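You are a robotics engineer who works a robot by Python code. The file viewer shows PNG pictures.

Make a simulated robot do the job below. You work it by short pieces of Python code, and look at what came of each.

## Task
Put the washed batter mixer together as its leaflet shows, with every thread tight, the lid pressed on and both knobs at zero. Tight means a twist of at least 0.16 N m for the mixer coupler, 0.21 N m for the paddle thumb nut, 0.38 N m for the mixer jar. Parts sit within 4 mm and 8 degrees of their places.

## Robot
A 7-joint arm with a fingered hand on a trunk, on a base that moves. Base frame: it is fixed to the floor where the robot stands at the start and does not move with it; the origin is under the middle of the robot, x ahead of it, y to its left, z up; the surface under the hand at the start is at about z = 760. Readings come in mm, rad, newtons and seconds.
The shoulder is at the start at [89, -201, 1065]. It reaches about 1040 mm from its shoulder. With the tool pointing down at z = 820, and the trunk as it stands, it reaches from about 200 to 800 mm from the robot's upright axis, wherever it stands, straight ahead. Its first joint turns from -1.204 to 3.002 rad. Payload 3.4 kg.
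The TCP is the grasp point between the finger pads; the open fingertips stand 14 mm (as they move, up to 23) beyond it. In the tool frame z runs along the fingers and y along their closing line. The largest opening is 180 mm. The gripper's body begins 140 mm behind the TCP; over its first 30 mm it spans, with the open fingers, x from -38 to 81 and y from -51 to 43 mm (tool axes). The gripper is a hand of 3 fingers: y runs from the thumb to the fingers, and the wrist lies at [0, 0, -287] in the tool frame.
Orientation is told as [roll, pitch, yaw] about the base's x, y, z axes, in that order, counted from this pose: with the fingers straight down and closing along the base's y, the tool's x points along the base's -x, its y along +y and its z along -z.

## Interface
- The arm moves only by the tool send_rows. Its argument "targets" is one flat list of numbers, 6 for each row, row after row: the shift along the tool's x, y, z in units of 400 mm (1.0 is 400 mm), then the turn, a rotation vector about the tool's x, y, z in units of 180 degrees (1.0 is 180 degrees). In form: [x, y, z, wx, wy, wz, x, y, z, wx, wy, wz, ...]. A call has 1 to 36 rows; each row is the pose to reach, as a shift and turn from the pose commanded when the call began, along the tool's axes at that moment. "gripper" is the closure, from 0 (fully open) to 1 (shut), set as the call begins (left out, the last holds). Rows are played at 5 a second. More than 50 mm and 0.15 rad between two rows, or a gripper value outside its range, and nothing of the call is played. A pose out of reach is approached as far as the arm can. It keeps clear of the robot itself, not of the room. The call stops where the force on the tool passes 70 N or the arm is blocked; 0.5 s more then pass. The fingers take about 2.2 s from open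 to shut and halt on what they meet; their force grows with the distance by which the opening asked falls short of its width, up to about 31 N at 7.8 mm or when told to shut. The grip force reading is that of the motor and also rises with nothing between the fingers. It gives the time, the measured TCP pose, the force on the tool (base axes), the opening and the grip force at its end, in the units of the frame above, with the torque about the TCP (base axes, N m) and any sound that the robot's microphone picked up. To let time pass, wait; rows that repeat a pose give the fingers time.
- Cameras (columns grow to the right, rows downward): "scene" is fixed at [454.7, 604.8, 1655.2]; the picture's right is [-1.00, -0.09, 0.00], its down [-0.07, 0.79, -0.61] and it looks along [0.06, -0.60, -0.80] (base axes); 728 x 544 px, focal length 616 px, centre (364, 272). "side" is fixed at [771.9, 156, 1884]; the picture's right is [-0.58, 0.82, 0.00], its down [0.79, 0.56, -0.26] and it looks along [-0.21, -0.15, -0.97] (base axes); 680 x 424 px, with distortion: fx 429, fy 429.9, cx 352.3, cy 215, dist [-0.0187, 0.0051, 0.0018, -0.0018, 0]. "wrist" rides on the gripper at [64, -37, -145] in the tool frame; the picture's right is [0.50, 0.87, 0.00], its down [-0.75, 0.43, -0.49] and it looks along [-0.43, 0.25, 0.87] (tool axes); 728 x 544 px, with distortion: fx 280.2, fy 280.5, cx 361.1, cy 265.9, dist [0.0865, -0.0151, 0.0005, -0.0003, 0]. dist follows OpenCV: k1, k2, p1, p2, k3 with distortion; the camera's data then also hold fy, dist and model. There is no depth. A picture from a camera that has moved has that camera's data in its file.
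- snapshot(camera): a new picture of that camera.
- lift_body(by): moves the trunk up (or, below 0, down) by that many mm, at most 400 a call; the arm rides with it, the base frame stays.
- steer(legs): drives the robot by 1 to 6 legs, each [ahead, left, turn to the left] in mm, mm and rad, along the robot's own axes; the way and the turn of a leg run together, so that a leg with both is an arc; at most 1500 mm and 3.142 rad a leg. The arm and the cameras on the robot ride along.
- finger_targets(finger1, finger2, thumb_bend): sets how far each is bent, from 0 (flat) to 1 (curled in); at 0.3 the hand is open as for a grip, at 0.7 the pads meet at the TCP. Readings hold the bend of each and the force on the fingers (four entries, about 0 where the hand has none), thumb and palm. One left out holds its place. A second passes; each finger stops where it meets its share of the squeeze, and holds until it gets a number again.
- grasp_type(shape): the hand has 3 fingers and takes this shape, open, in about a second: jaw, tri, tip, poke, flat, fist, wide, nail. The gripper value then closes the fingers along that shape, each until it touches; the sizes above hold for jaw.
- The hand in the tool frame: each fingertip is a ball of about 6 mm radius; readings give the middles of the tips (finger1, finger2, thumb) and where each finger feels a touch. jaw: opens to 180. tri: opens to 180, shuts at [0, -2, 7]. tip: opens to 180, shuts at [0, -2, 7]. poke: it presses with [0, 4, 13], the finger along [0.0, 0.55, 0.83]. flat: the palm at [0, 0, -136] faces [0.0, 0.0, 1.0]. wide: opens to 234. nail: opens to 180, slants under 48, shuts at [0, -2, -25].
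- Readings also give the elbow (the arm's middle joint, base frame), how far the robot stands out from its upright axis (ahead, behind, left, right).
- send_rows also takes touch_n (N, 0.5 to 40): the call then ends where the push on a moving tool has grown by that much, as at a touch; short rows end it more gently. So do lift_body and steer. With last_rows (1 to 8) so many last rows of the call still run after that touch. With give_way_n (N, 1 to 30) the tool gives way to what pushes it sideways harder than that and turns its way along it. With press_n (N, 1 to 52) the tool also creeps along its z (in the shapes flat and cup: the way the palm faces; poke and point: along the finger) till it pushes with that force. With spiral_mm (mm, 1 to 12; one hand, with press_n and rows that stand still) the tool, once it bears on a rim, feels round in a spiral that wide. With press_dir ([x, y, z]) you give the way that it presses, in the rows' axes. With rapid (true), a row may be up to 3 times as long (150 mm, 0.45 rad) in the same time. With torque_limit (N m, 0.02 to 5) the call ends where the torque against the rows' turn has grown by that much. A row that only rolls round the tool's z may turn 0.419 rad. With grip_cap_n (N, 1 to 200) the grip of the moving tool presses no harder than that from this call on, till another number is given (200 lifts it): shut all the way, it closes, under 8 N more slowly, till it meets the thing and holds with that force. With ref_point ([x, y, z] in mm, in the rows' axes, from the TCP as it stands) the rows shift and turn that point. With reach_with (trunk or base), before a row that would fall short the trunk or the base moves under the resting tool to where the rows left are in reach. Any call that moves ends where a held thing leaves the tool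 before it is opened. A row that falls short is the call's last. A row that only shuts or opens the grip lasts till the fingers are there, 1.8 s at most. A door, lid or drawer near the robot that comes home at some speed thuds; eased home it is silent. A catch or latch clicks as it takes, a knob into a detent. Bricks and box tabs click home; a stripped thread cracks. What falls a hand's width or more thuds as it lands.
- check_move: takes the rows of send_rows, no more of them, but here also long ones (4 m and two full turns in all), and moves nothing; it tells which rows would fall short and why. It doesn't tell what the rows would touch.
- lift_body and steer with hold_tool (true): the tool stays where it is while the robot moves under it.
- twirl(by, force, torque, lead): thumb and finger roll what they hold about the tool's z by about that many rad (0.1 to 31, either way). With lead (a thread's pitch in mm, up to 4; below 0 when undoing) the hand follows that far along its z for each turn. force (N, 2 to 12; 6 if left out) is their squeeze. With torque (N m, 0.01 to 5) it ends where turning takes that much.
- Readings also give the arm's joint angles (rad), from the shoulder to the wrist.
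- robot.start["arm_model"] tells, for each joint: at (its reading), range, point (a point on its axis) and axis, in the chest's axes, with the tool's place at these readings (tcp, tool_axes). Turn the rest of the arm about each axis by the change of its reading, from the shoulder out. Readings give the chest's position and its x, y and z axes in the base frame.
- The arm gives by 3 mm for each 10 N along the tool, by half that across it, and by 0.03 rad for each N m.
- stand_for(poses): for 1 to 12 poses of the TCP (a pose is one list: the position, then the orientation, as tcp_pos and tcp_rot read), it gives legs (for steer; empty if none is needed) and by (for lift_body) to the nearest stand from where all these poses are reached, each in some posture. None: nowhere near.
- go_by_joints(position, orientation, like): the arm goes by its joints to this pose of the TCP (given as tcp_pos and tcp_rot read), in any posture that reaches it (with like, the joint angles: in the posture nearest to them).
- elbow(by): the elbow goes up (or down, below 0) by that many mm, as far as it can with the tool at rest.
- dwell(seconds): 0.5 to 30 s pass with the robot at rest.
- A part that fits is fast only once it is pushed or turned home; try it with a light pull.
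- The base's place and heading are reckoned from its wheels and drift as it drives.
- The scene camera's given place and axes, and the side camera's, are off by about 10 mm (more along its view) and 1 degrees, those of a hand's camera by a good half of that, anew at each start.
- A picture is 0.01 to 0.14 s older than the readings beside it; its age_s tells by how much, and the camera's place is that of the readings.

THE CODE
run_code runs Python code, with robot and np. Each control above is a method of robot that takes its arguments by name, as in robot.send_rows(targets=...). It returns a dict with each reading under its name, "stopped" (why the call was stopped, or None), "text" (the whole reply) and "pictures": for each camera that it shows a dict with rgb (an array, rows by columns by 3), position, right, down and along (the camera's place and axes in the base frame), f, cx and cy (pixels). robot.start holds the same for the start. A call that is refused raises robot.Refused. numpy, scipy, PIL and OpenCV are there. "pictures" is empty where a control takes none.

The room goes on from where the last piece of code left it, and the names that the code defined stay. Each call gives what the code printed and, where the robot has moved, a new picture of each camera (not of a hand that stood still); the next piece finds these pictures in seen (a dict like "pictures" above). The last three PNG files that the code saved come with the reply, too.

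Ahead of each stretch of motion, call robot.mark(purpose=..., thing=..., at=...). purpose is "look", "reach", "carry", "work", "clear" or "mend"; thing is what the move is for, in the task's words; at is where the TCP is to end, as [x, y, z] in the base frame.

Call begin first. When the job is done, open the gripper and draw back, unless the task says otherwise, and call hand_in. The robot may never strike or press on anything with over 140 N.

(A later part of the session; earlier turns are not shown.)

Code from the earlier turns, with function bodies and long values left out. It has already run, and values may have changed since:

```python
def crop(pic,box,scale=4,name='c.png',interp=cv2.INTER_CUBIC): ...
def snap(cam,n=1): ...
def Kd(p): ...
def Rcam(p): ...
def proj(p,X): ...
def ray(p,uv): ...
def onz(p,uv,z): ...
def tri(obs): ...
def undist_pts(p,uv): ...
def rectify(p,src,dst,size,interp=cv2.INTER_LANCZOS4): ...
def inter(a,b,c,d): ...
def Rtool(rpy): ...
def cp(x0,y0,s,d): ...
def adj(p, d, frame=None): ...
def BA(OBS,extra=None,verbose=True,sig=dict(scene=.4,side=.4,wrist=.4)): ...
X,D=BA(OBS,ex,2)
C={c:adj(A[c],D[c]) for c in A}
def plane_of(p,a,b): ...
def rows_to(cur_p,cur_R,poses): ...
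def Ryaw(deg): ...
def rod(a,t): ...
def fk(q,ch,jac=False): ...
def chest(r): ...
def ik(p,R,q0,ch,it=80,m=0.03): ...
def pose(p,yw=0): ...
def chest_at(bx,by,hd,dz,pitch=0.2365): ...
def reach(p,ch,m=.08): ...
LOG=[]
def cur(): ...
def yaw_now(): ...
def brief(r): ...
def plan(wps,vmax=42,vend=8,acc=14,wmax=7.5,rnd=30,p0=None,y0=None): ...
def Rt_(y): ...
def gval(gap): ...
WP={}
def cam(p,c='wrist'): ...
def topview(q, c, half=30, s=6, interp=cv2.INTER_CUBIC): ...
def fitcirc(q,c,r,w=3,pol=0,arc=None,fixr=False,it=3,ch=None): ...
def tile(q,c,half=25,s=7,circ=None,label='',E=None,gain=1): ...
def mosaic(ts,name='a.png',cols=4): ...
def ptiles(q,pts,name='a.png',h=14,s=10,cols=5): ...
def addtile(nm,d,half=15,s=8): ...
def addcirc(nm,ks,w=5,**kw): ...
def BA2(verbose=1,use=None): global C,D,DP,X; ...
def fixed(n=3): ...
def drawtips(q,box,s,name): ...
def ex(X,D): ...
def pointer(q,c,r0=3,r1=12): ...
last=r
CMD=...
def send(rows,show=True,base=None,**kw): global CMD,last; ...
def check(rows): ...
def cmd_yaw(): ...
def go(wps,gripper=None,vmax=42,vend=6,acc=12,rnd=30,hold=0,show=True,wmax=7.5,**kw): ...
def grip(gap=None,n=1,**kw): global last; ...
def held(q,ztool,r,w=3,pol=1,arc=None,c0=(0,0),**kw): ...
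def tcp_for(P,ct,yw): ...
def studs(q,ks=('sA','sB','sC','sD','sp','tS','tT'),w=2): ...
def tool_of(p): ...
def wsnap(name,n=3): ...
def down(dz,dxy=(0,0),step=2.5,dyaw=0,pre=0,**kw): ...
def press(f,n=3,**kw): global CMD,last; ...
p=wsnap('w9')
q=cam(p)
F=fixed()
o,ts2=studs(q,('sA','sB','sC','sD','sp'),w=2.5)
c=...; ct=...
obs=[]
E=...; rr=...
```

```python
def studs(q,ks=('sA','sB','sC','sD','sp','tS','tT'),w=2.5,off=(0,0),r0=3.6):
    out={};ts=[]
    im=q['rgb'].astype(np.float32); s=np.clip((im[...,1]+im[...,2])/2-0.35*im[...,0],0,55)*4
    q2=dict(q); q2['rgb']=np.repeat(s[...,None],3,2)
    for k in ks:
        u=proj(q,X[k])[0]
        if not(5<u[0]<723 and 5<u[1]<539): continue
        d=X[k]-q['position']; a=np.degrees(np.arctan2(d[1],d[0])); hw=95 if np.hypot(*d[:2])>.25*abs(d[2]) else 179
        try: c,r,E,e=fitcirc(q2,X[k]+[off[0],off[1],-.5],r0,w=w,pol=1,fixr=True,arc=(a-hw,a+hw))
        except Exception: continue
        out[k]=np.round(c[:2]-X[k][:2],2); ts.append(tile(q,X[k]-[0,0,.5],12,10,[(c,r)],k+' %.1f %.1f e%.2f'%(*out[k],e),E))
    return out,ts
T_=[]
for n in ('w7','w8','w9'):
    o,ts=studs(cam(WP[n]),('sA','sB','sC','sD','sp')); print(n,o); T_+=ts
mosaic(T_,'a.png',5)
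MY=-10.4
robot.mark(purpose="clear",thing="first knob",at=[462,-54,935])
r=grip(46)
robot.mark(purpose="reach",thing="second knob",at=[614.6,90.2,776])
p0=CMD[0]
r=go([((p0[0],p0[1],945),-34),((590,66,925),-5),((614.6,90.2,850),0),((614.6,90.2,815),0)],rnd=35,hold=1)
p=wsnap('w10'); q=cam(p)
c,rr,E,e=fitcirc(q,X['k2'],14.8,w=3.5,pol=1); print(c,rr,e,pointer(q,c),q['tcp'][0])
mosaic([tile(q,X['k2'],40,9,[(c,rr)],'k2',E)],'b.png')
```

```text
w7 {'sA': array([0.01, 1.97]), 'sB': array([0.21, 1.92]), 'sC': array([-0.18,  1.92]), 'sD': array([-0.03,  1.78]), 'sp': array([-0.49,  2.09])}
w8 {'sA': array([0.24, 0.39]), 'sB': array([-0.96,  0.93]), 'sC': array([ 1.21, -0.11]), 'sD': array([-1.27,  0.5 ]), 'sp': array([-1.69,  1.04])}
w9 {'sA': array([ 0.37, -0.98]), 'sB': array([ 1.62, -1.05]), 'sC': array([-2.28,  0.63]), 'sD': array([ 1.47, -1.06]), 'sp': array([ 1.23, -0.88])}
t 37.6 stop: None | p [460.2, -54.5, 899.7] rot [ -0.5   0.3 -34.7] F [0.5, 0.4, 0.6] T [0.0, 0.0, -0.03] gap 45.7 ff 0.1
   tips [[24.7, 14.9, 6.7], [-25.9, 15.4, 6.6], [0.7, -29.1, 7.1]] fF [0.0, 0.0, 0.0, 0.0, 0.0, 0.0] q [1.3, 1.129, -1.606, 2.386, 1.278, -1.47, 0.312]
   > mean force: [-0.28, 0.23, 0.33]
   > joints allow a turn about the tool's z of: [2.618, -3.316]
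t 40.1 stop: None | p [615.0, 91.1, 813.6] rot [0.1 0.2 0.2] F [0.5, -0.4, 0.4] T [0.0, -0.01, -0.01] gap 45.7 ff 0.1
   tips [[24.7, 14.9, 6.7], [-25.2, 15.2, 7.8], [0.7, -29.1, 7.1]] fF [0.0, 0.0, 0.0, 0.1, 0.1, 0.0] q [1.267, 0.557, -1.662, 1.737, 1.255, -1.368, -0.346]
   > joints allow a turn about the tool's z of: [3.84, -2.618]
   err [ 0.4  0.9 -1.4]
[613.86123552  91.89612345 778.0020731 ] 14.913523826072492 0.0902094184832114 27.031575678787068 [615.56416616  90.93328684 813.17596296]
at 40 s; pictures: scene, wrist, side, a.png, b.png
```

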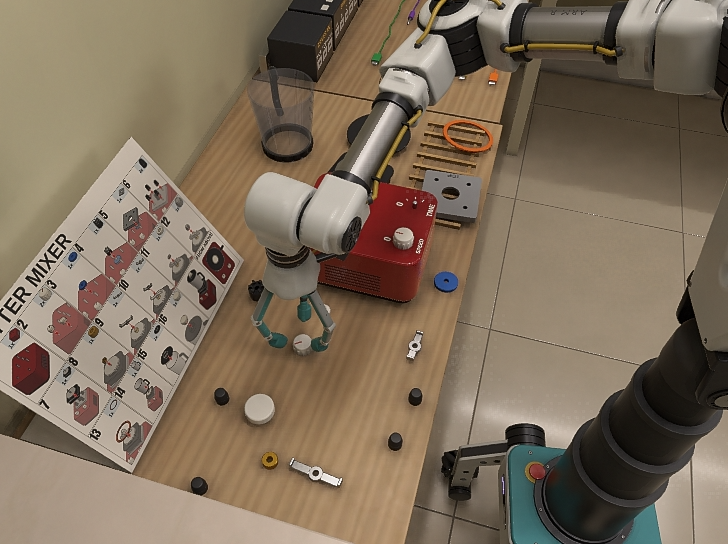

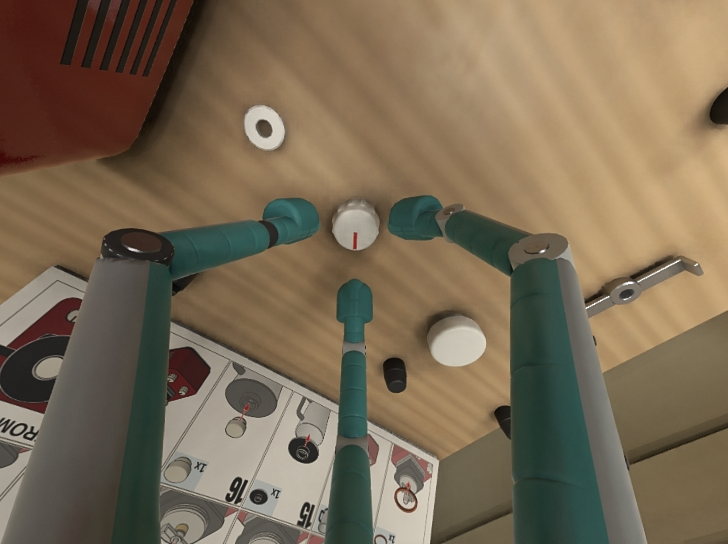

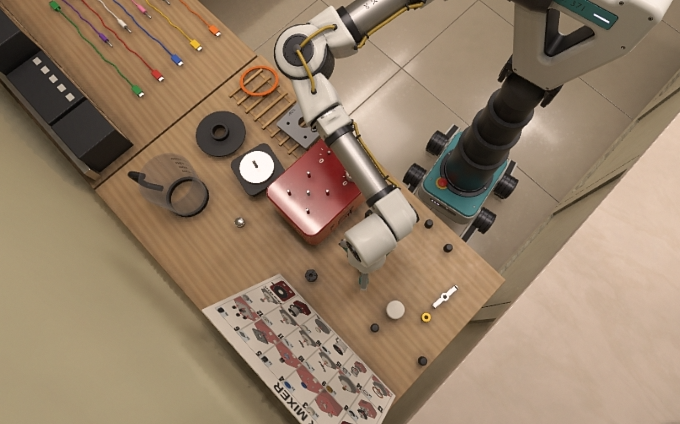

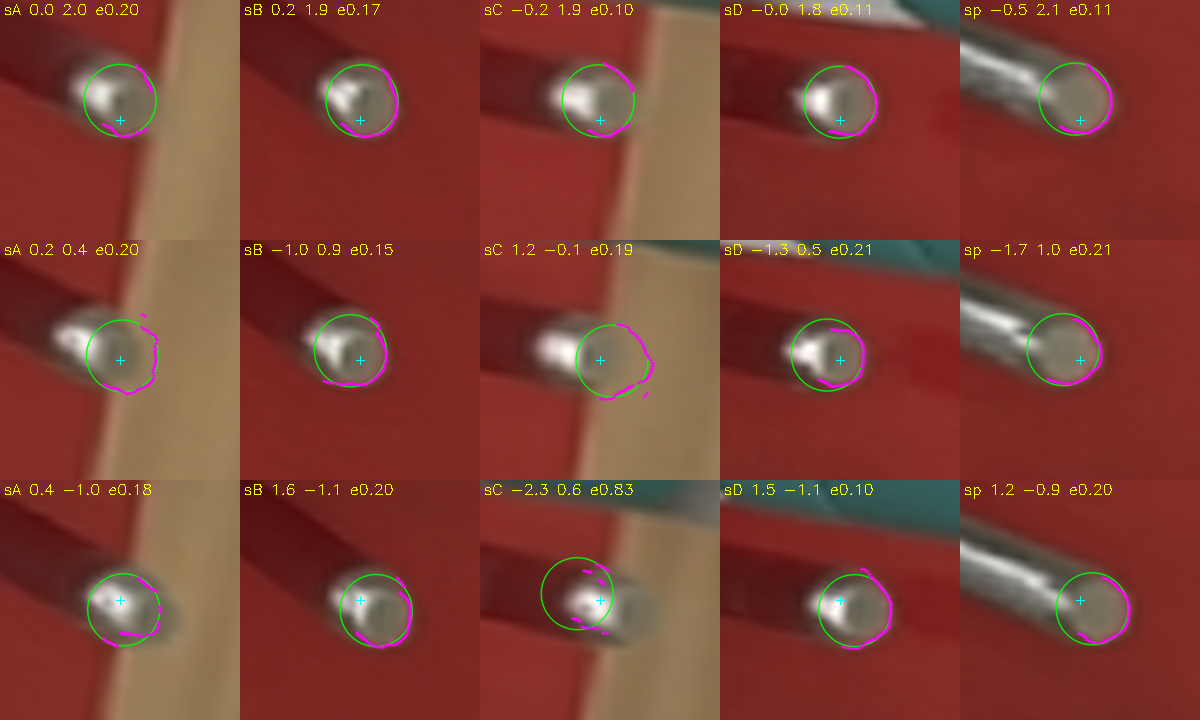

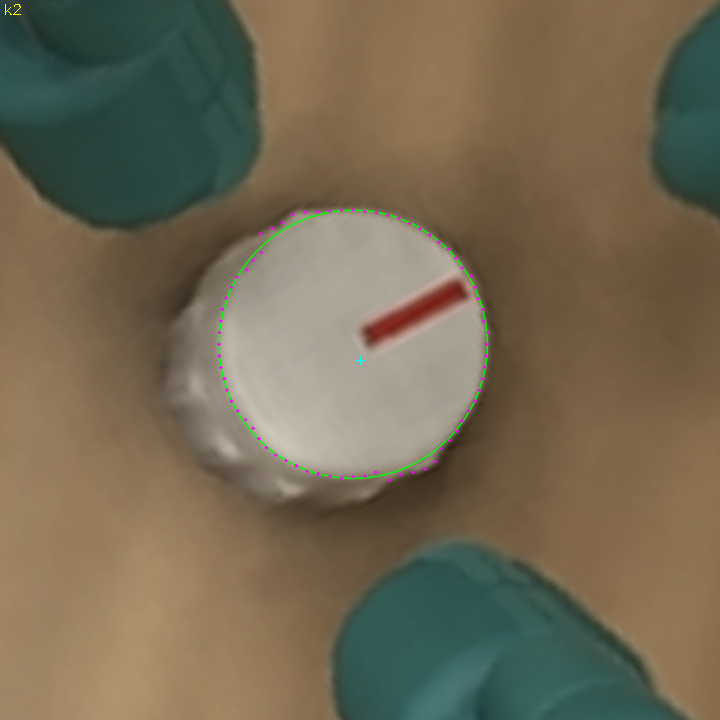

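```python
_=addcirc('w10',['k2','wash','cap'],w=3)
d=c[:2]-q['tcp'][0][:2]; p0=CMD[0]+[d[0],d[1],0]
r=go([((p0[0],p0[1],803),0),((p0[0],p0[1],777.5),0)],vmax=12,vend=3,acc=6,rnd=8)
r=grip(grip_cap_n=20)
p=wsnap('w11'); q=cam(p)
c,rr,E,e=fitcirc(q,X['k2'],14.8,w=3.5,pol=1); p,R=q['tcp']; ct=R.T@(c-p); pa=pointer(q,c); print(c,rr,e,pa,ct)
mosaic([tile(q,X['k2'],40,9,[(c,rr)],'k2',E)],'b.png')
```

```text
w10 k2 [613.9  91.9 778. ] 14.9 0.09
w10 wash [589.5  15.3 763.5] 11.7 0.11
w10 cap [660.8 216.9 782.6] 22.6 0.19
t 41.5 stop: None | p [612.2, 92.4, 774.6] rot [0.1 0.2 0.1] F [-0.6, -0.6, -0.4] T [-0.01, -0.03, -0.03] gap 45.7 ff 0.0
   tips [[24.7, 14.9, 6.7], [-25.1, 15.4, 7.2], [0.7, -29.1, 7.1]] fF [0.0, 0.4, 0.1, 0.0, 0.0, 0.0] q [1.211, 0.536, -1.682, 1.689, 1.204, -1.319, -0.353]
   > touch: [-, [-26.7, 12.4, 15.2], -]
   > joints allow a turn about the tool's z of: [4.538, -2.618]
   err [-0.7  1.2 -2.9]
t 42.8 stop: None | p [612.5, 92.6, 774.5] rot [0.1 0.1 0.1] F [0.6, 0.0, 1.5] T [0.01, 0.02, -0.01] gap 28.5 ff 14.0
   tips [[16.4, 9.0, 7.4], [-18.2, 11.7, 7.1], [0.2, -19.9, 6.4]] fF [11.3, 13.6, 0.1, 0.1, 13.5, 0.1] q [1.211, 0.536, -1.682, 1.688, 1.203, -1.319, -0.353]
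   > mean force: [-0.01, 0.09, 0.85]
   > touch: [[12.8, 8.0, 7.1], [-14.6, 10.6, 7.2], [0.7, -15.9, 7.4]]
   > joints allow a turn about the tool's z of: [4.538, -2.618]
[612.31403957  91.6590263  778.0020731 ] 14.983751193485283 0.09902061326526734 27.928635963364847 [-0.69598052  0.68887082 -2.96830543]
at 43 s; pictures: scene, wrist, side, b.png
```

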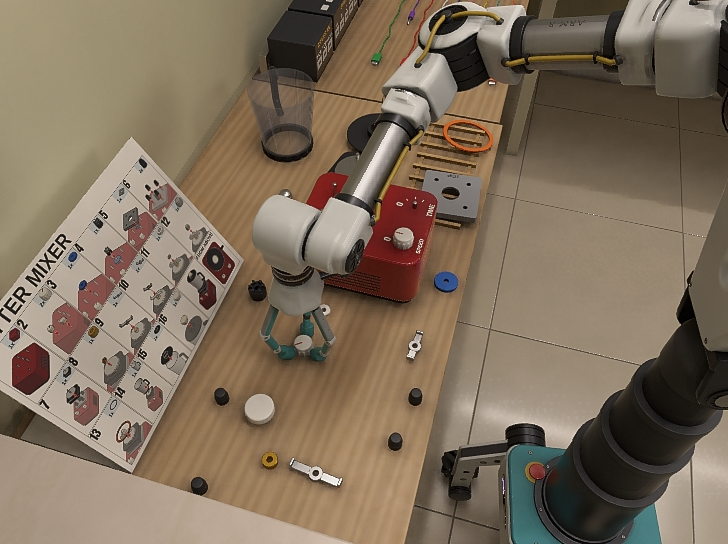

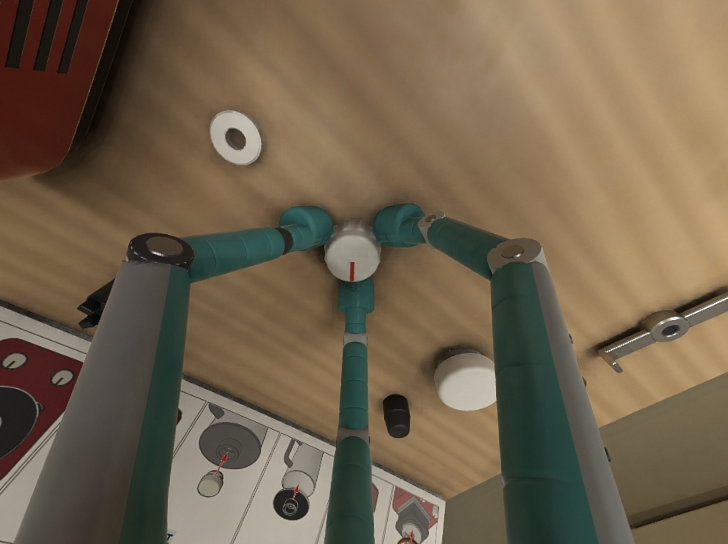

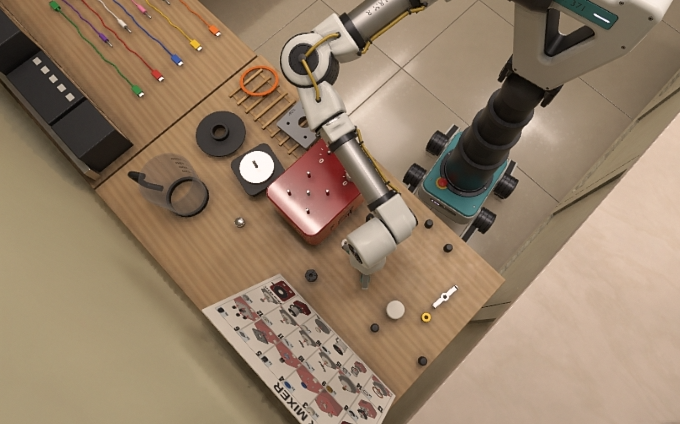

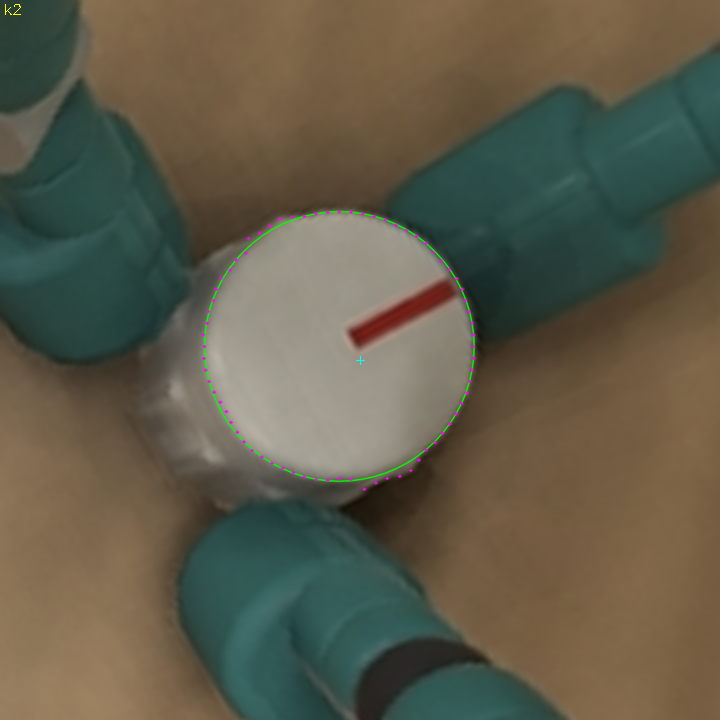

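```python
ZT=759.7
yw=cmd_yaw()+(MY-pa)
t=tcp_for([*X['tT'][:2],919],ct,yw); p0=CMD[0]
robot.mark(purpose="carry",thing="second knob",at=[float(t[0]),float(t[1]),900])
r=go([((p0[0],p0[1],860),0),((580,40,950),-8),((t[0],t[1],950),yw),(t,yw)],rnd=40,vend=3,hold=1)
p=wsnap('w12'); q=cam(p)
c,rr,E,e,ct=held(q,-3,14.9,c0=ct[:2]); print(c,ct,rr,pointer(q,c),q['tcp'][0])
o,ts2=studs(q,('sA','sB','sC','sD','sp')); print(o)
X['kS']=np.r_[X['tS'][:2],904.3]
c1,r1,E1,e1=fitcirc(q,X['kS'],14.8,w=3,pol=1); print('kS',c1-X['kS'],r1,pointer(q,c1))
mosaic(ts2+[tile(q,c,24,5,[(c,rr)],'k2',E),tile(q,X['kS'],24,5,[(c1,r1)],'kS',E1)],'a.png',7)
```

```text
t 46.2 stop: None | p [445.7, -137.5, 918.0] rot [  0.1   0.2 -38.1] F [-0.5, 0.9, -0.4] T [0.04, 0.03, -0.04] gap 29.1 ff 13.8
   tips [[15.2, 10.3, 6.9], [-19.4, 11.0, 6.7], [0.2, -19.9, 6.4]] fF [12.3, 15.1, 0.0, 0.0, 15.5, 0.0] q [1.274, 1.356, -1.532, 2.407, 1.325, -1.445, 0.162]
   > touch: [[12.1, 7.9, 7.4], [-15.7, 9.7, 7.8], [0.1, -16.9, 6.8]]
   > joints allow a turn about the tool's z of: [2.793, -3.142]
   err [ 1.1 -0.2 -1. ]
[ 447.60399624 -138.71274844  920.75276464] [-1.74766242  0.61515711 -3.00289831] 14.975861852106457 -12.406397844656246 [ 445.84513664 -138.10867004  917.75415785]
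{'sA': array([4.  , 6.35]), 'sB': array([ 1.92, -0.63]), 'sC': array([ 2.41, -0.43]), 'sD': array([ 1.45, -0.24]), 'sp': array([ 0.82, -0.17])}
kS [ 1.7077835  -0.44817936  0.        ] 15.134362919945733 18.9737230438011
at 46 s; pictures: scene, wrist, side, a.png
```

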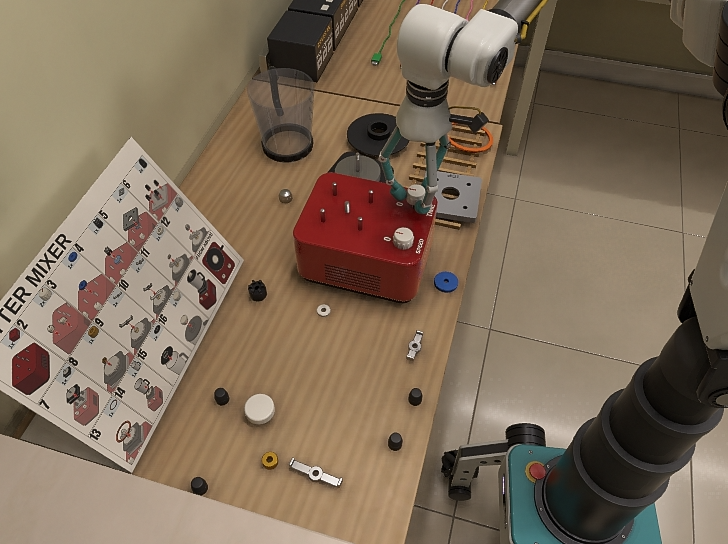

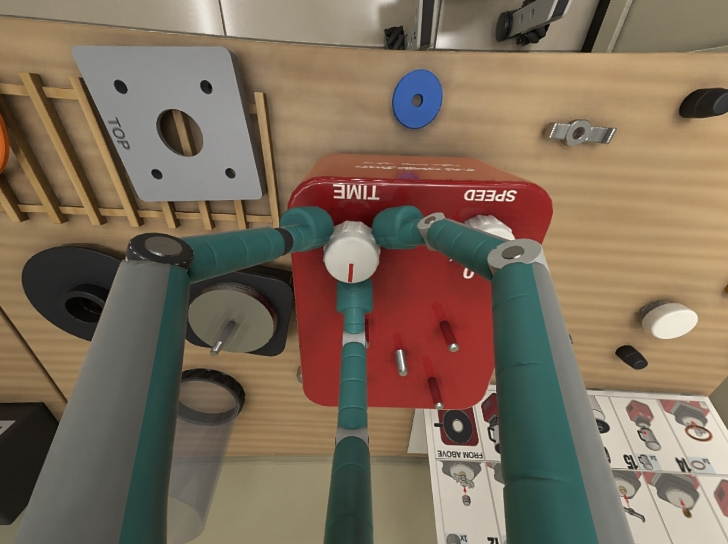

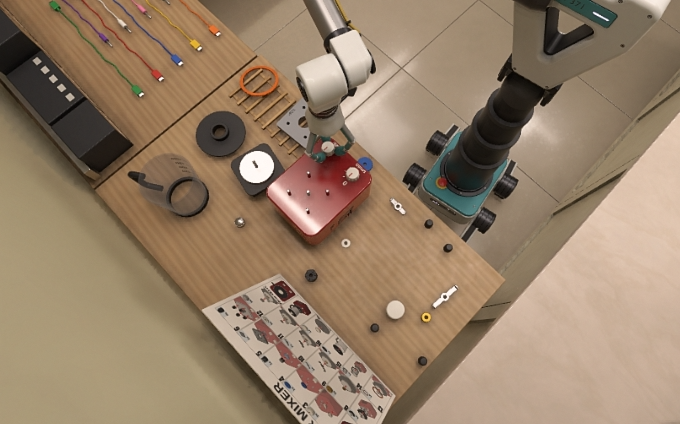

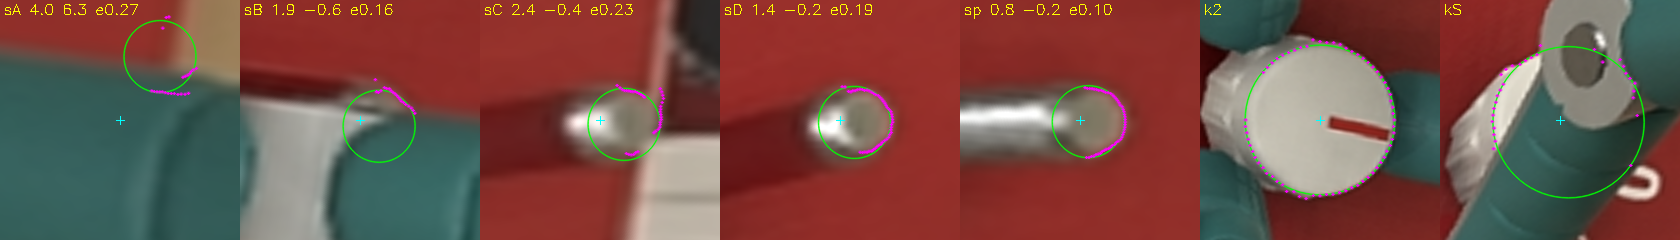

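```python
r=down(18,(-.7,1.2),step=1.8,dyaw=2,pre=2,touch_n=5)
p=wsnap('w13'); q=cam(p)
c,rr,E,e,ct=held(q,-3,14.9,c0=ct[:2]); print(c,ct,rr,pointer(q,c),q['tcp'][0])
o,ts2=studs(q,('sD','sp')); print(o)
```

```text
t 48.9 stop: None | p [444.1, -137.8, 899.8] rot [  0.2   0.1 -36.5] F [1.5, 0.8, 0.3] T [0.01, -0.04, 0.01] gap 29.5 ff 20.1
   tips [[14.6, 10.3, 5.8], [-19.4, 11.0, 6.7], [-0.2, -18.9, 6.1]] fF [16.7, 21.3, 0.1, 0.0, 20.1, 0.0] q [1.237, 1.349, -1.553, 2.395, 1.276, -1.408, 0.138]
   > touch: [[12.2, 8.2, 6.1], [-16.2, 9.6, 6.6], [0.3, -15.5, 5.9]]
   > joints allow a turn about the tool's z of: [2.793, -3.142]
   err [ 0.2 -1.7 -1.2]
[ 447.07797201 -137.85670592  902.7946716 ] [-2.09690757  0.93160869 -2.99953345] 15.016858040440876 -10.989838979838025 [ 444.84039552 -137.340609    899.79650341]
{'sD': array([ 0.39, -0.94]), 'sp': array([-0.47, -0.57])}
at 49 s; pictures: scene, wrist, side
```

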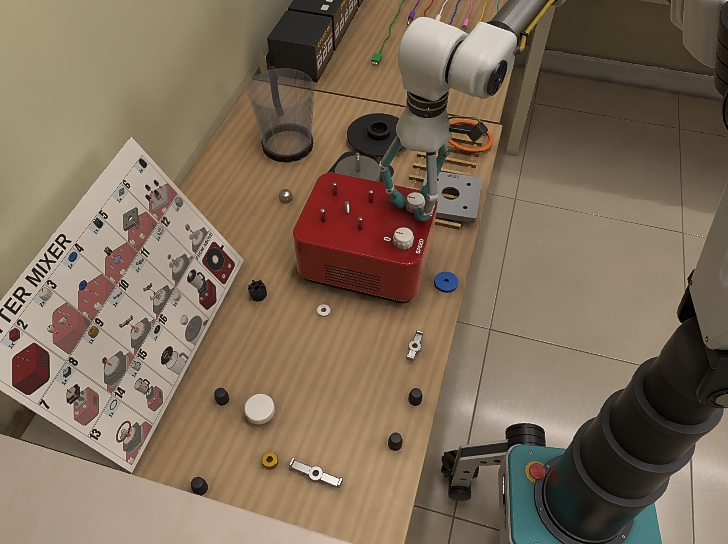

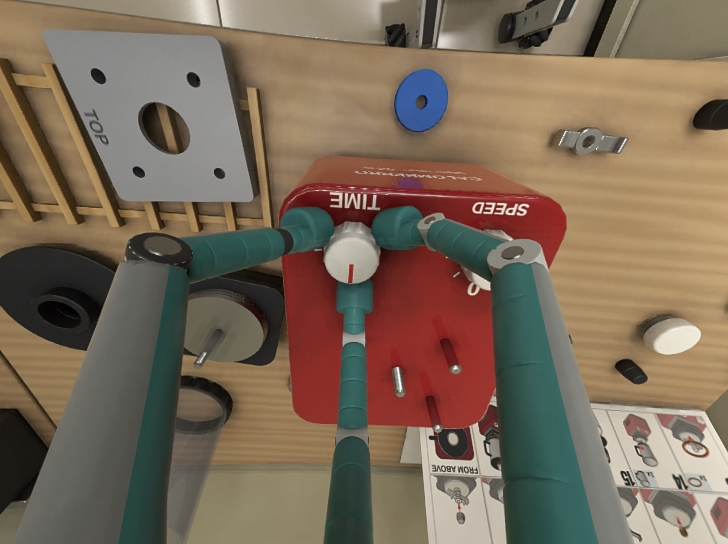

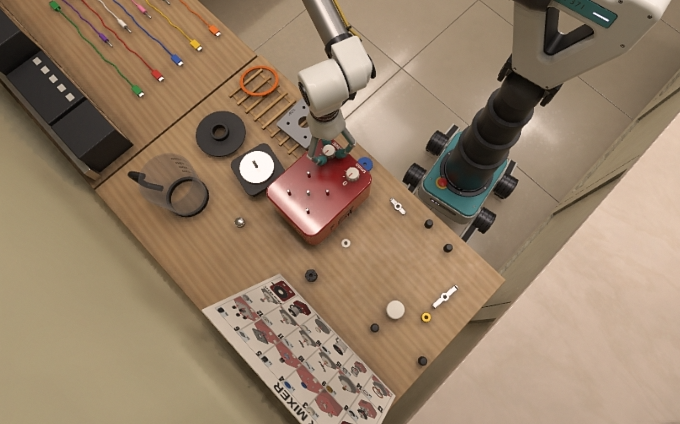

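```python
robot.mark(purpose="work",thing="second knob",at=[444,-137.5,898])
r=press(16,n=5)
p=wsnap('w14'); q=cam(p)
c,rr,E,e,ct=held(q,-4,14.9,c0=ct[:2]); print(c,ct,rr,pointer(q,c),q['tcp'][0])
```

```text
t 50.1 stop: None | p [446.0, -136.7, 898.5] rot [  0.3  -0.7 -36.2] F [0.2, -0.5, 16.0] T [-0.07, -0.13, -0.03] gap 30.0 ff 20.0
   tips [[15.9, 9.7, 6.0], [-17.7, 11.2, 6.9], [-0.8, -20.1, 5.8]] fF [20.2, 32.3, 0.0, 0.1, 24.4, 0.1] q [1.229, 1.347, -1.555, 2.393, 1.257, -1.403, 0.134]
   > mean force: [0.77, -0.09, 11.67]
   > touch: [[12.4, 7.2, 6.6], [-17.2, 9.3, 8.3], [0.2, -17.4, 7.4]]
   > joints allow a turn about the tool's z of: [2.793, -3.142]
   > heard: snap
[ 446.21217295 -137.29822398  901.86980186] [-1.25493064  0.442817   -4.00976247] 15.038504837272056 -9.891542391040309 [ 444.97785116 -136.91930602  897.84711572]
at 50 s; pictures: scene, wrist, side
```

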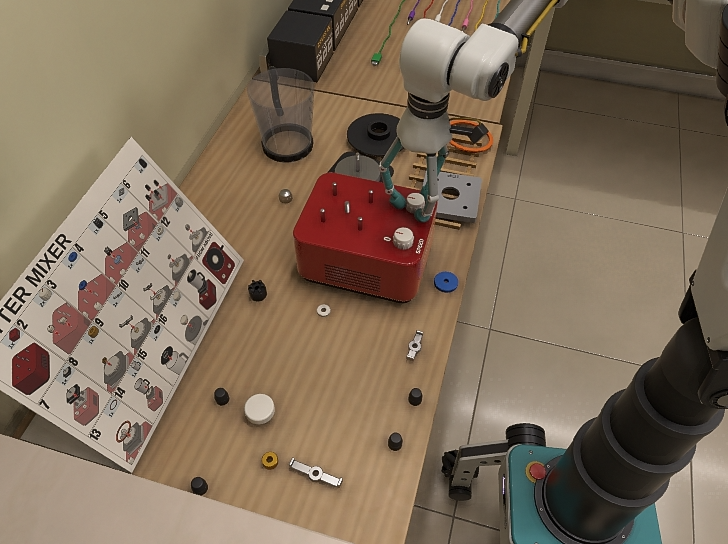

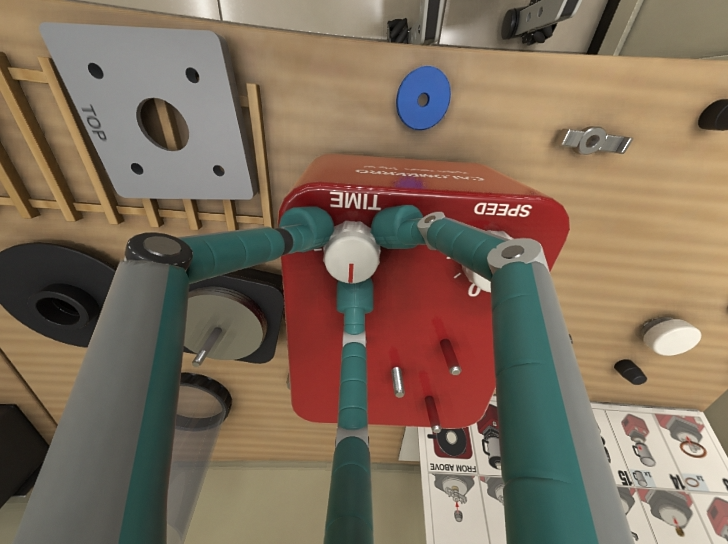

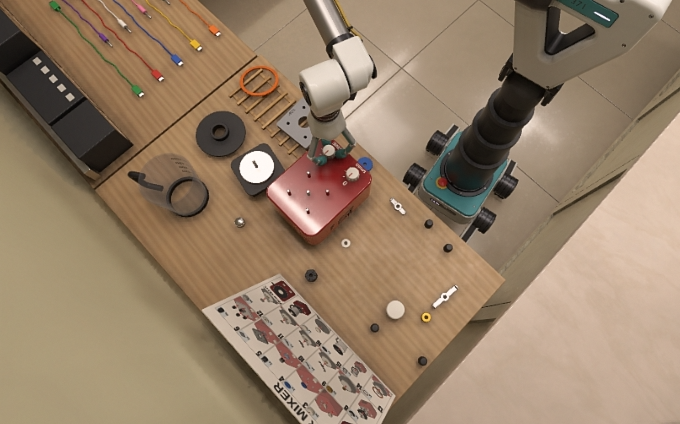

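```python
CMD[0]=CMD[0]-[0,0,.3*16]
p3,R3=WP['w3']['tcp']
for o in ([(C['scene'],(361,262.5)),(C['side'],(353.9,205))],[(C['scene'],(382.7,319.4)),(C['side'],(401.7,217.2))]):
    P,e=tri(o); t=R3.T@(P-p3); print('knuckle',np.round(t,1),np.hypot(*t[:2]),e)
q=cam(WP['w1'])
ts=[tile(q,np.array([520,-110,884.9]),170,3,None,'top 885'),tile(cam(WP['w6']),np.array([400,-110,760.]),170,3,None,'table')]
mosaic(ts,'a.png')
u=np.array([np.cos(np.radians(MY)),np.sin(np.radians(MY)),0]); v=np.array([-u[1],u[0],0]); O=X['sp'].copy()
def mix(P): return np.round([(P-O)@u,(P-O)@v,P[2]],1)
for k in ('sA','sB','sC','sD','tS','tT','blue','coup','wash','ph','jbb','nut'): print(k,mix(X[k]))
print('front',[mix(P) for P in onz(cam(WP['w6']),[(250,146),(350,159)],883)],[mix(P) for P in onz(cam(WP['w6']),[(270,136),(370,145)],765)])
print('edge',[mix(P) for P in onz(cam(WP['w6']),[(250,45),(450,68)],760)])
```

```text
knuckle [ -0.6 -69.5 -69.3] 69.53308852679085 [array([ 1.5, -0.8]), array([-0.1,  1.1])]
knuckle [-59.1  34.5 -74.9] 68.45232649356313 [array([-0.1,  0.1]), array([ 0. , -0.1])]
sA [ 32.7 -32.9 909.9]
sB [-33.2 -32.7 909.9]
sC [ 32.7  32.9 909.8]
sD [-33.2  33.1 909.9]
tS [-110.1   41.9  896.4]
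tT [-110.   -41.9  896.4]
blue [-190.1   10.1  766.2]
coup [130.3 130.  779.8]
wash [  5.5 132.  763.5]
ph [-155.1 -198.3  780.7]
jbb [  33.9 -176.9  811.4]
nut [ 168.5 -111.8  765.8]
front [array([-148.8,  -42.8,  883. ]), array([-147.4,   35.5,  883. ])] [array([-144.1,  -58.6,  765. ]), array([-146.2,   56.5,  765. ])]
edge [array([-222.5,  -72.3,  760. ]), array([-224. ,  132.1,  760. ])]
at 50 s; pictures: none, as the robot has not moved
```

```python
def lift(by,**kw):
    global last
    r=robot.lift_body(by=by,hold_tool=True,**kw); last=r; brief(r); print(r['chest position'],r['trunk travel left (down, up)']); return r
robot.mark(purpose="clear",thing="second knob",at=[445,-137,938])
p0=CMD[0].copy(); y0=cmd_yaw()
rows=[(p0+[0,0,dz],y0) for dz in (4.5,5.5,8,16,28,39,44)]
r=send(rows,gripper=gval(56))
robot.mark(purpose="reach",thing="blue disc",at=[366.4,-69.8,775])
r=lift(125)
tb=X['blue']-10*u
rows=plan([((tb[0],tb[1],930),20),((tb[0],tb[1],900),20)],p0=CMD[0],y0=cmd_yaw()); print(tb,check(rows))
```

```text
t 51.9 stop: None | p [446.7, -137.5, 935.9] rot [ -0.2   0.4 -36.2] F [-0.7, -1.3, 0.6] T [-0.03, 0.01, 0.01] gap 56.6 ff 0.0
   tips [[28.5, 17.3, 7.6], [-30.3, 17.2, 7.4], [0.4, -34.2, 7.0]] fF [0.0, 0.0, 0.0, 0.0, 0.1, 0.0] q [1.29, 1.354, -1.489, 2.412, 1.379, -1.489, 0.127]
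   > joints allow a turn about the tool's z of: [2.793, -2.967]
   err [ 0.7 -0.8 -1.8]
t 54.4 stop: None | p [445.4, -136.8, 936.4] rot [ -0.5   0.6 -36.2] F [0.6, 0.5, 0.4] T [0.02, -0.01, 0.03] gap 56.6 ff 0.0
   tips [[28.5, 17.3, 7.6], [-30.3, 17.2, 7.4], [0.4, -34.2, 7.0]] fF [0.0, 0.1, 0.0, 0.0, 0.1, 0.0] q [1.105, 1.262, -1.667, 2.258, 1.108, -1.267, 0.141]
[57.9, 171.0, 1417.2] [-525.0, 17.0]
[366.35851848 -69.77430595 766.23389551] every row is in reach
at 54 s; pictures: scene, wrist, side
```

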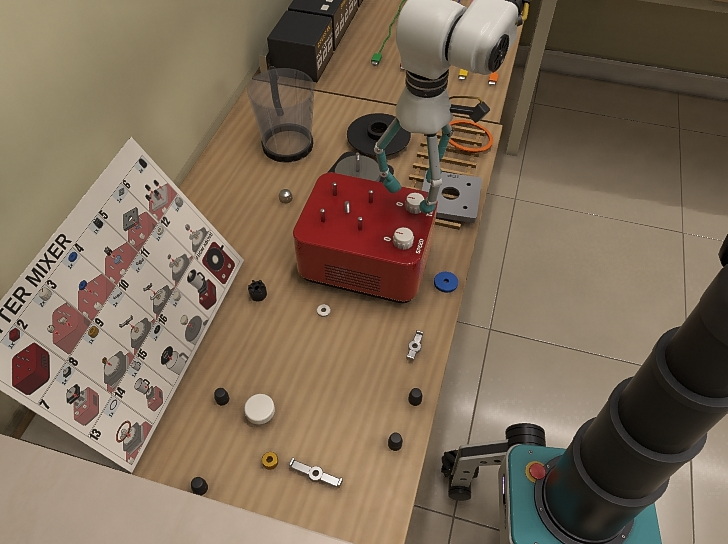

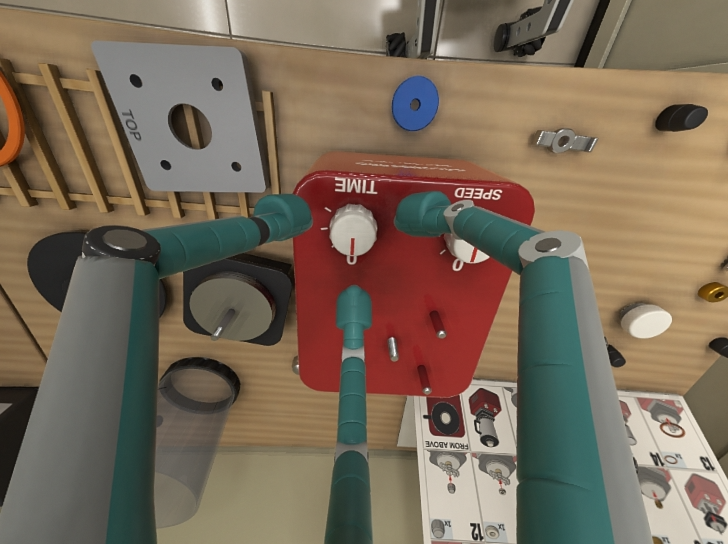

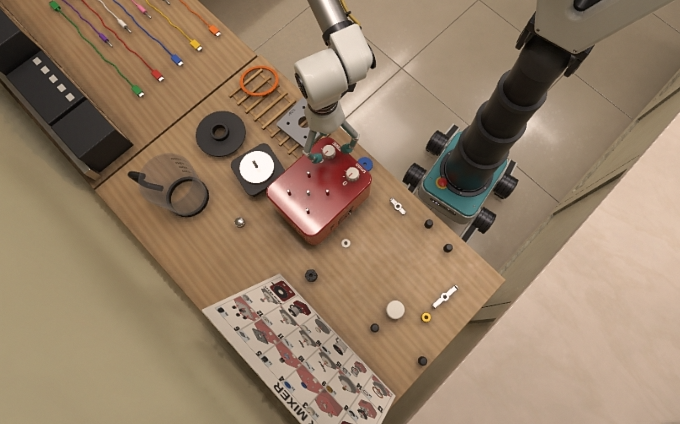

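```python
def resync(a=.5):
    p,R=cur(); CMD[0]=CMD[0]+a*(p-CMD[0]); CMD[1]=R
p=wsnap('w15')
resync()
r=go([((tb[0],tb[1],930),15),((tb[0],tb[1],830),20)],rnd=25,vmax=32,vend=4,hold=1)
p=wsnap('w16'); q=cam(p)
c,rr,E,e=fitcirc(q,X['blue'],21.3,w=3.5,ch=(-1,0,1)); print(c,rr,e,q['tcp'][0])
mosaic([tile(q,X['blue'],50,8,[(c,rr)],'blue',E),tile(q,np.r_[X['blue'][:2]+[30,0],884],100,4,None,'885')],'b.png')
```

```text
t 57.1 stop: None | p [364.4, -68.7, 826.5] rot [ 0.1 -0.2 19.9] F [-0.4, 0.3, -0.1] T [0.0, 0.01, 0.0] gap 56.6 ff 0.0
   tips [[28.5, 17.3, 7.6], [-30.3, 17.2, 7.4], [0.4, -34.2, 7.0]] fF [0.0, 0.0, 0.1, 0.0, 0.0, 0.0] q [0.901, 1.121, -1.88, 2.257, 0.686, -1.133, -0.517]
   > joints allow a turn about the tool's z of: [5.061, -2.618]
   err [-2.   1.1 -3.5]
[376.16948791 -73.35126011 766.23389551] 21.93189994053285 0.20336717015135797 [364.59608062 -68.78902305 826.24694601]
at 57 s; pictures: scene, wrist, side, b.png
```

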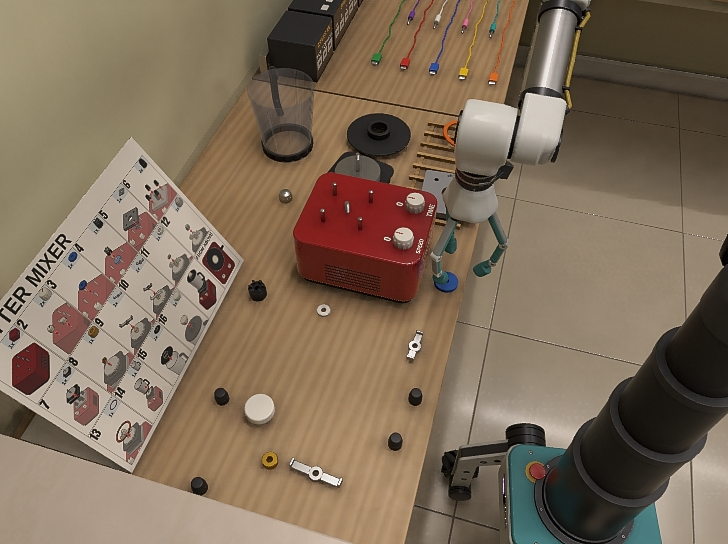

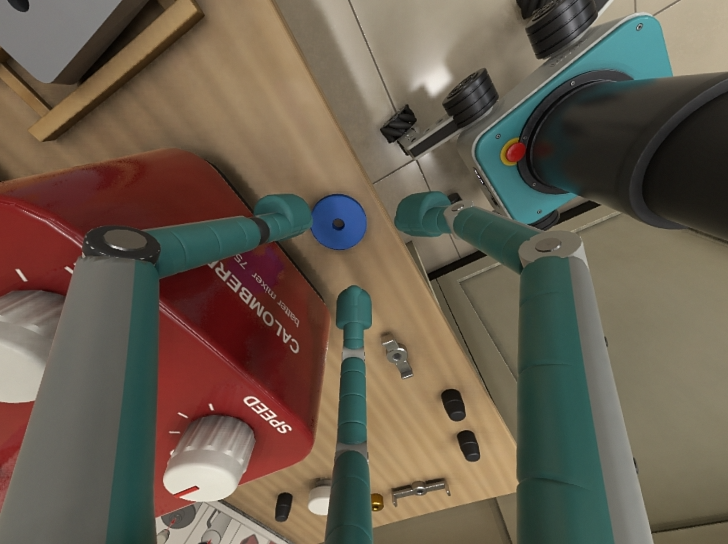

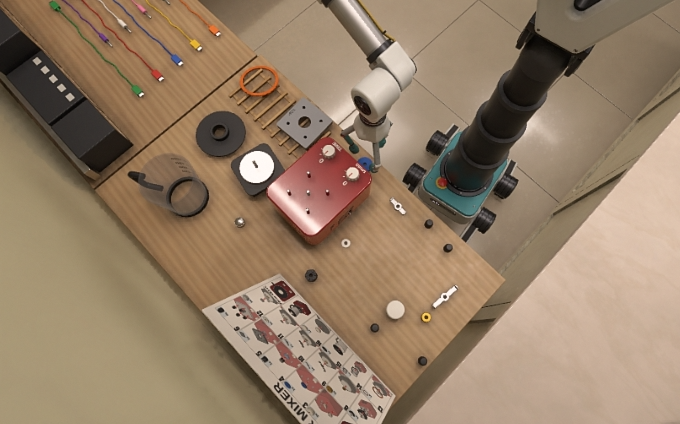

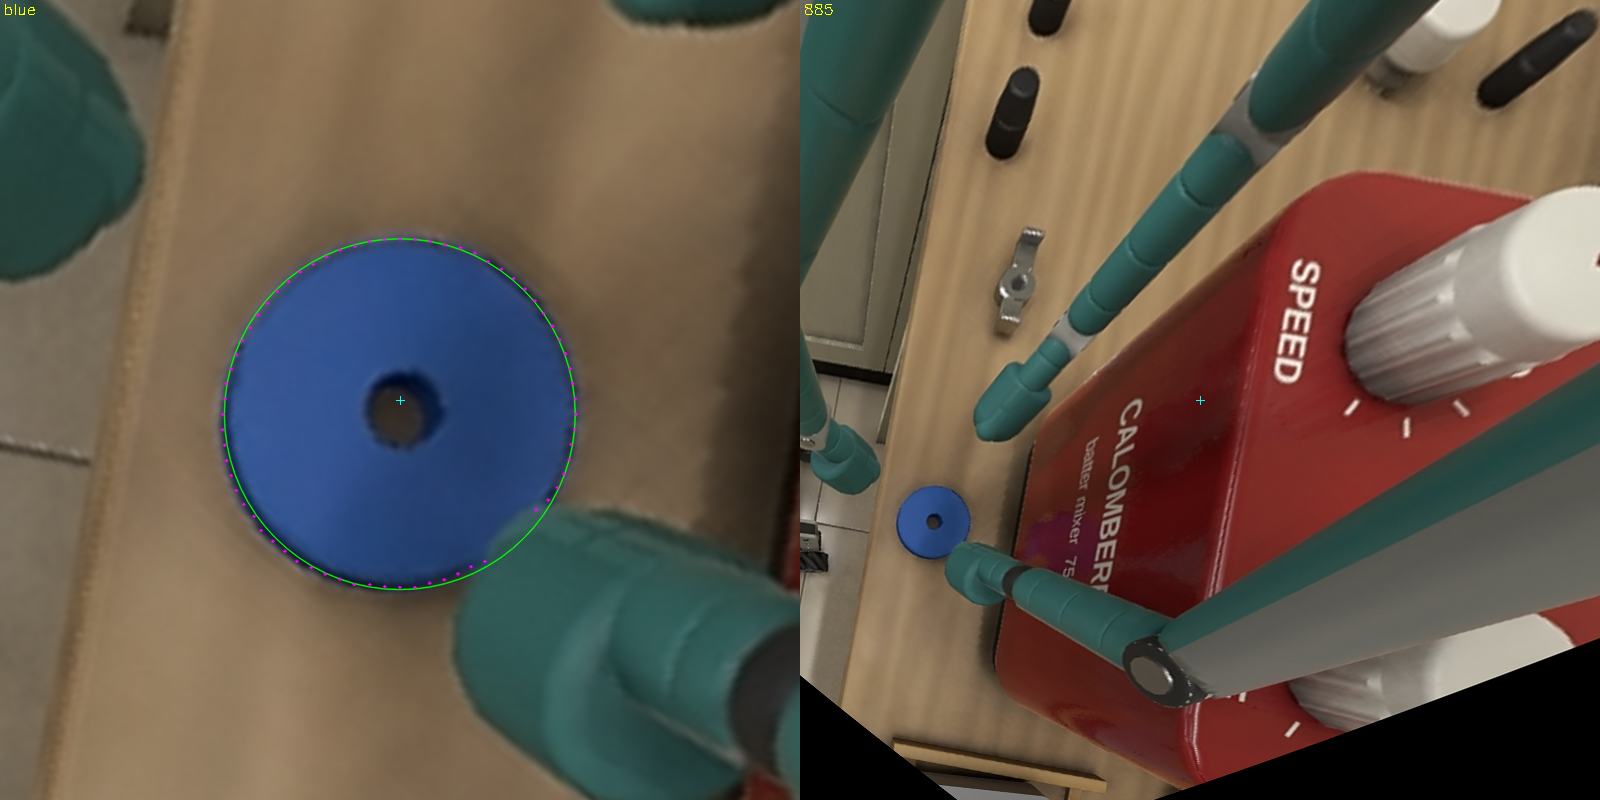

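```python
resync(1)
r=down(54.5,(4.7,-2.6),step=4.6,pre=3,touch_n=3)
p=wsnap('w17'); q=cam(p)
c,rr,E,e=fitcirc(q,X['blue'],21.3,w=3.5,ch=(-1,0,1)); print(c,rr,e,q['tcp'][0])
mosaic([tile(q,X['blue'],50,8,[(c,rr)],'blue',E)],'b.png')
```

```text
t 60.0 stop: None | p [371.6, -71.6, 774.1] rot [ 0.   0.3 19.8] F [0.2, -0.1, 1.0] T [0.02, -0.02, 0.03] gap 56.6 ff 0.1
   tips [[28.5, 17.3, 7.6], [-30.3, 17.2, 7.4], [0.4, -34.2, 7.0]] fF [0.1, 0.6, 0.1, 0.0, 0.1, 0.1] q [0.841, 1.04, -1.885, 2.101, 0.661, -1.056, -0.529]
   > touch: [-, [-30.4, 16.6, 14.0], -]
   > joints allow a turn about the tool's z of: [5.061, -2.793]
   err [ 2.5 -0.3  2.1]
[376.44600245 -73.43385083 766.23389551] 21.833912700104207 0.2096241038356279 [372.11444725 -71.83111677 774.61079129]
at 60 s; pictures: scene, wrist, side, b.png
```

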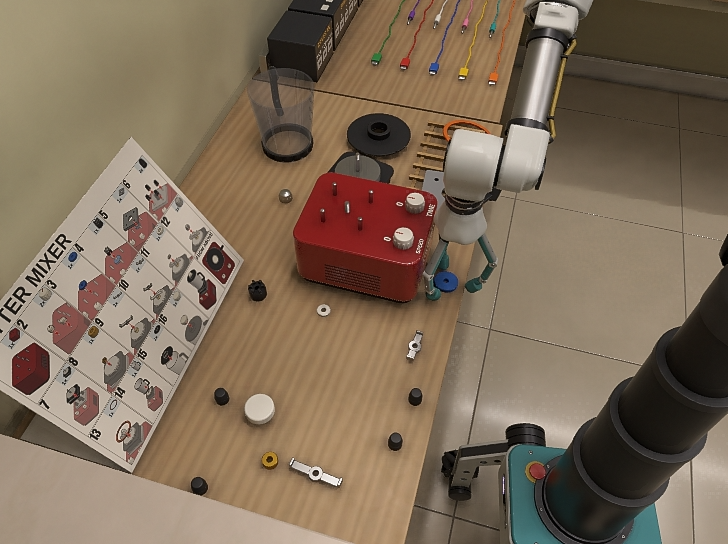

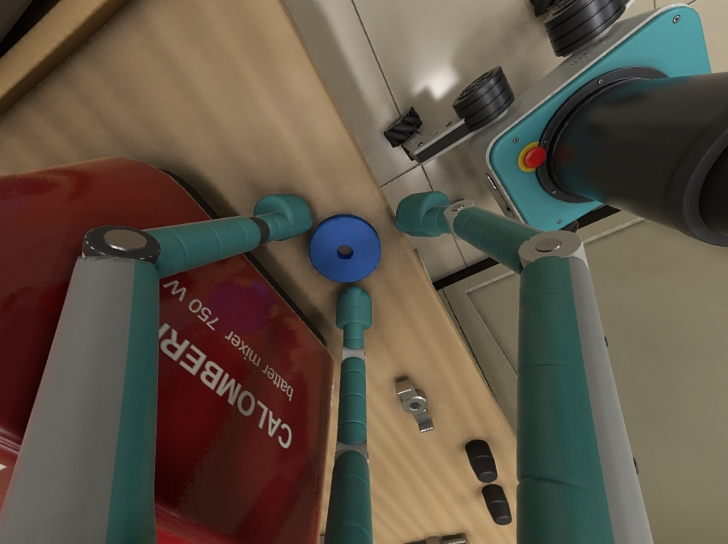

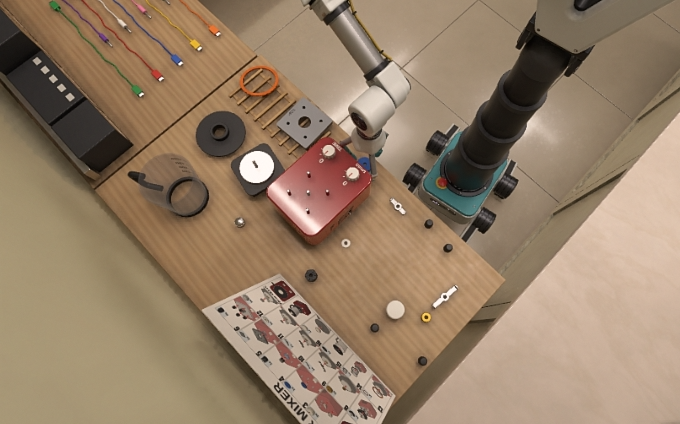

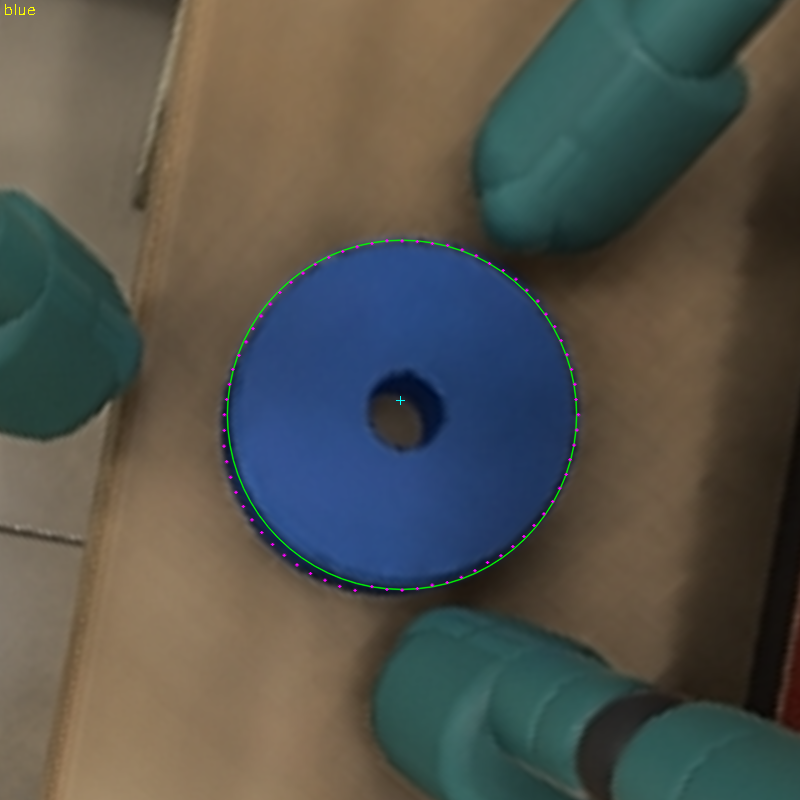

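```python
r=grip(grip_cap_n=8)
p=wsnap('w18'); q=cam(p)
c,rr,E,e=fitcirc(q,np.r_[q['tcp'][0][:2]+[1,0],765.7],21.3,w=4.5,ch=(-1,0,1)); print(c,rr,e,q['tcp'][0])
mosaic([tile(q,c,50,8,[(c,rr)],'blue',E)],'b.png')
```

```text
t 61.2 stop: None | p [371.5, -72.0, 774.0] rot [ 0.1  0.2 19.9] F [-0.4, 1.1, 2.7] T [0.07, -0.03, 0.02] gap 45.6 ff 0.0
   tips [[18.4, 11.1, 6.6], [-25.5, 14.5, 7.1], [1.0, -32.4, 7.2]] fF [0.2, 2.4, 0.0, 0.0, 0.0, 0.1] q [0.84, 1.042, -1.885, 2.101, 0.661, -1.052, -0.531]
   > mean force: [0.1, 0.12, 1.01]
   > touch: [[13.3, 8.5, 6.6], [-25.8, 14.0, 13.6], -]
   > joints allow a turn about the tool's z of: [5.061, -2.793]
[376.82730624 -73.34765463 765.7       ] 21.681597743921074 0.07649630842443855 [372.66894576 -71.49299842 774.14432512]
at 61 s; pictures: scene, wrist, side, b.png
```

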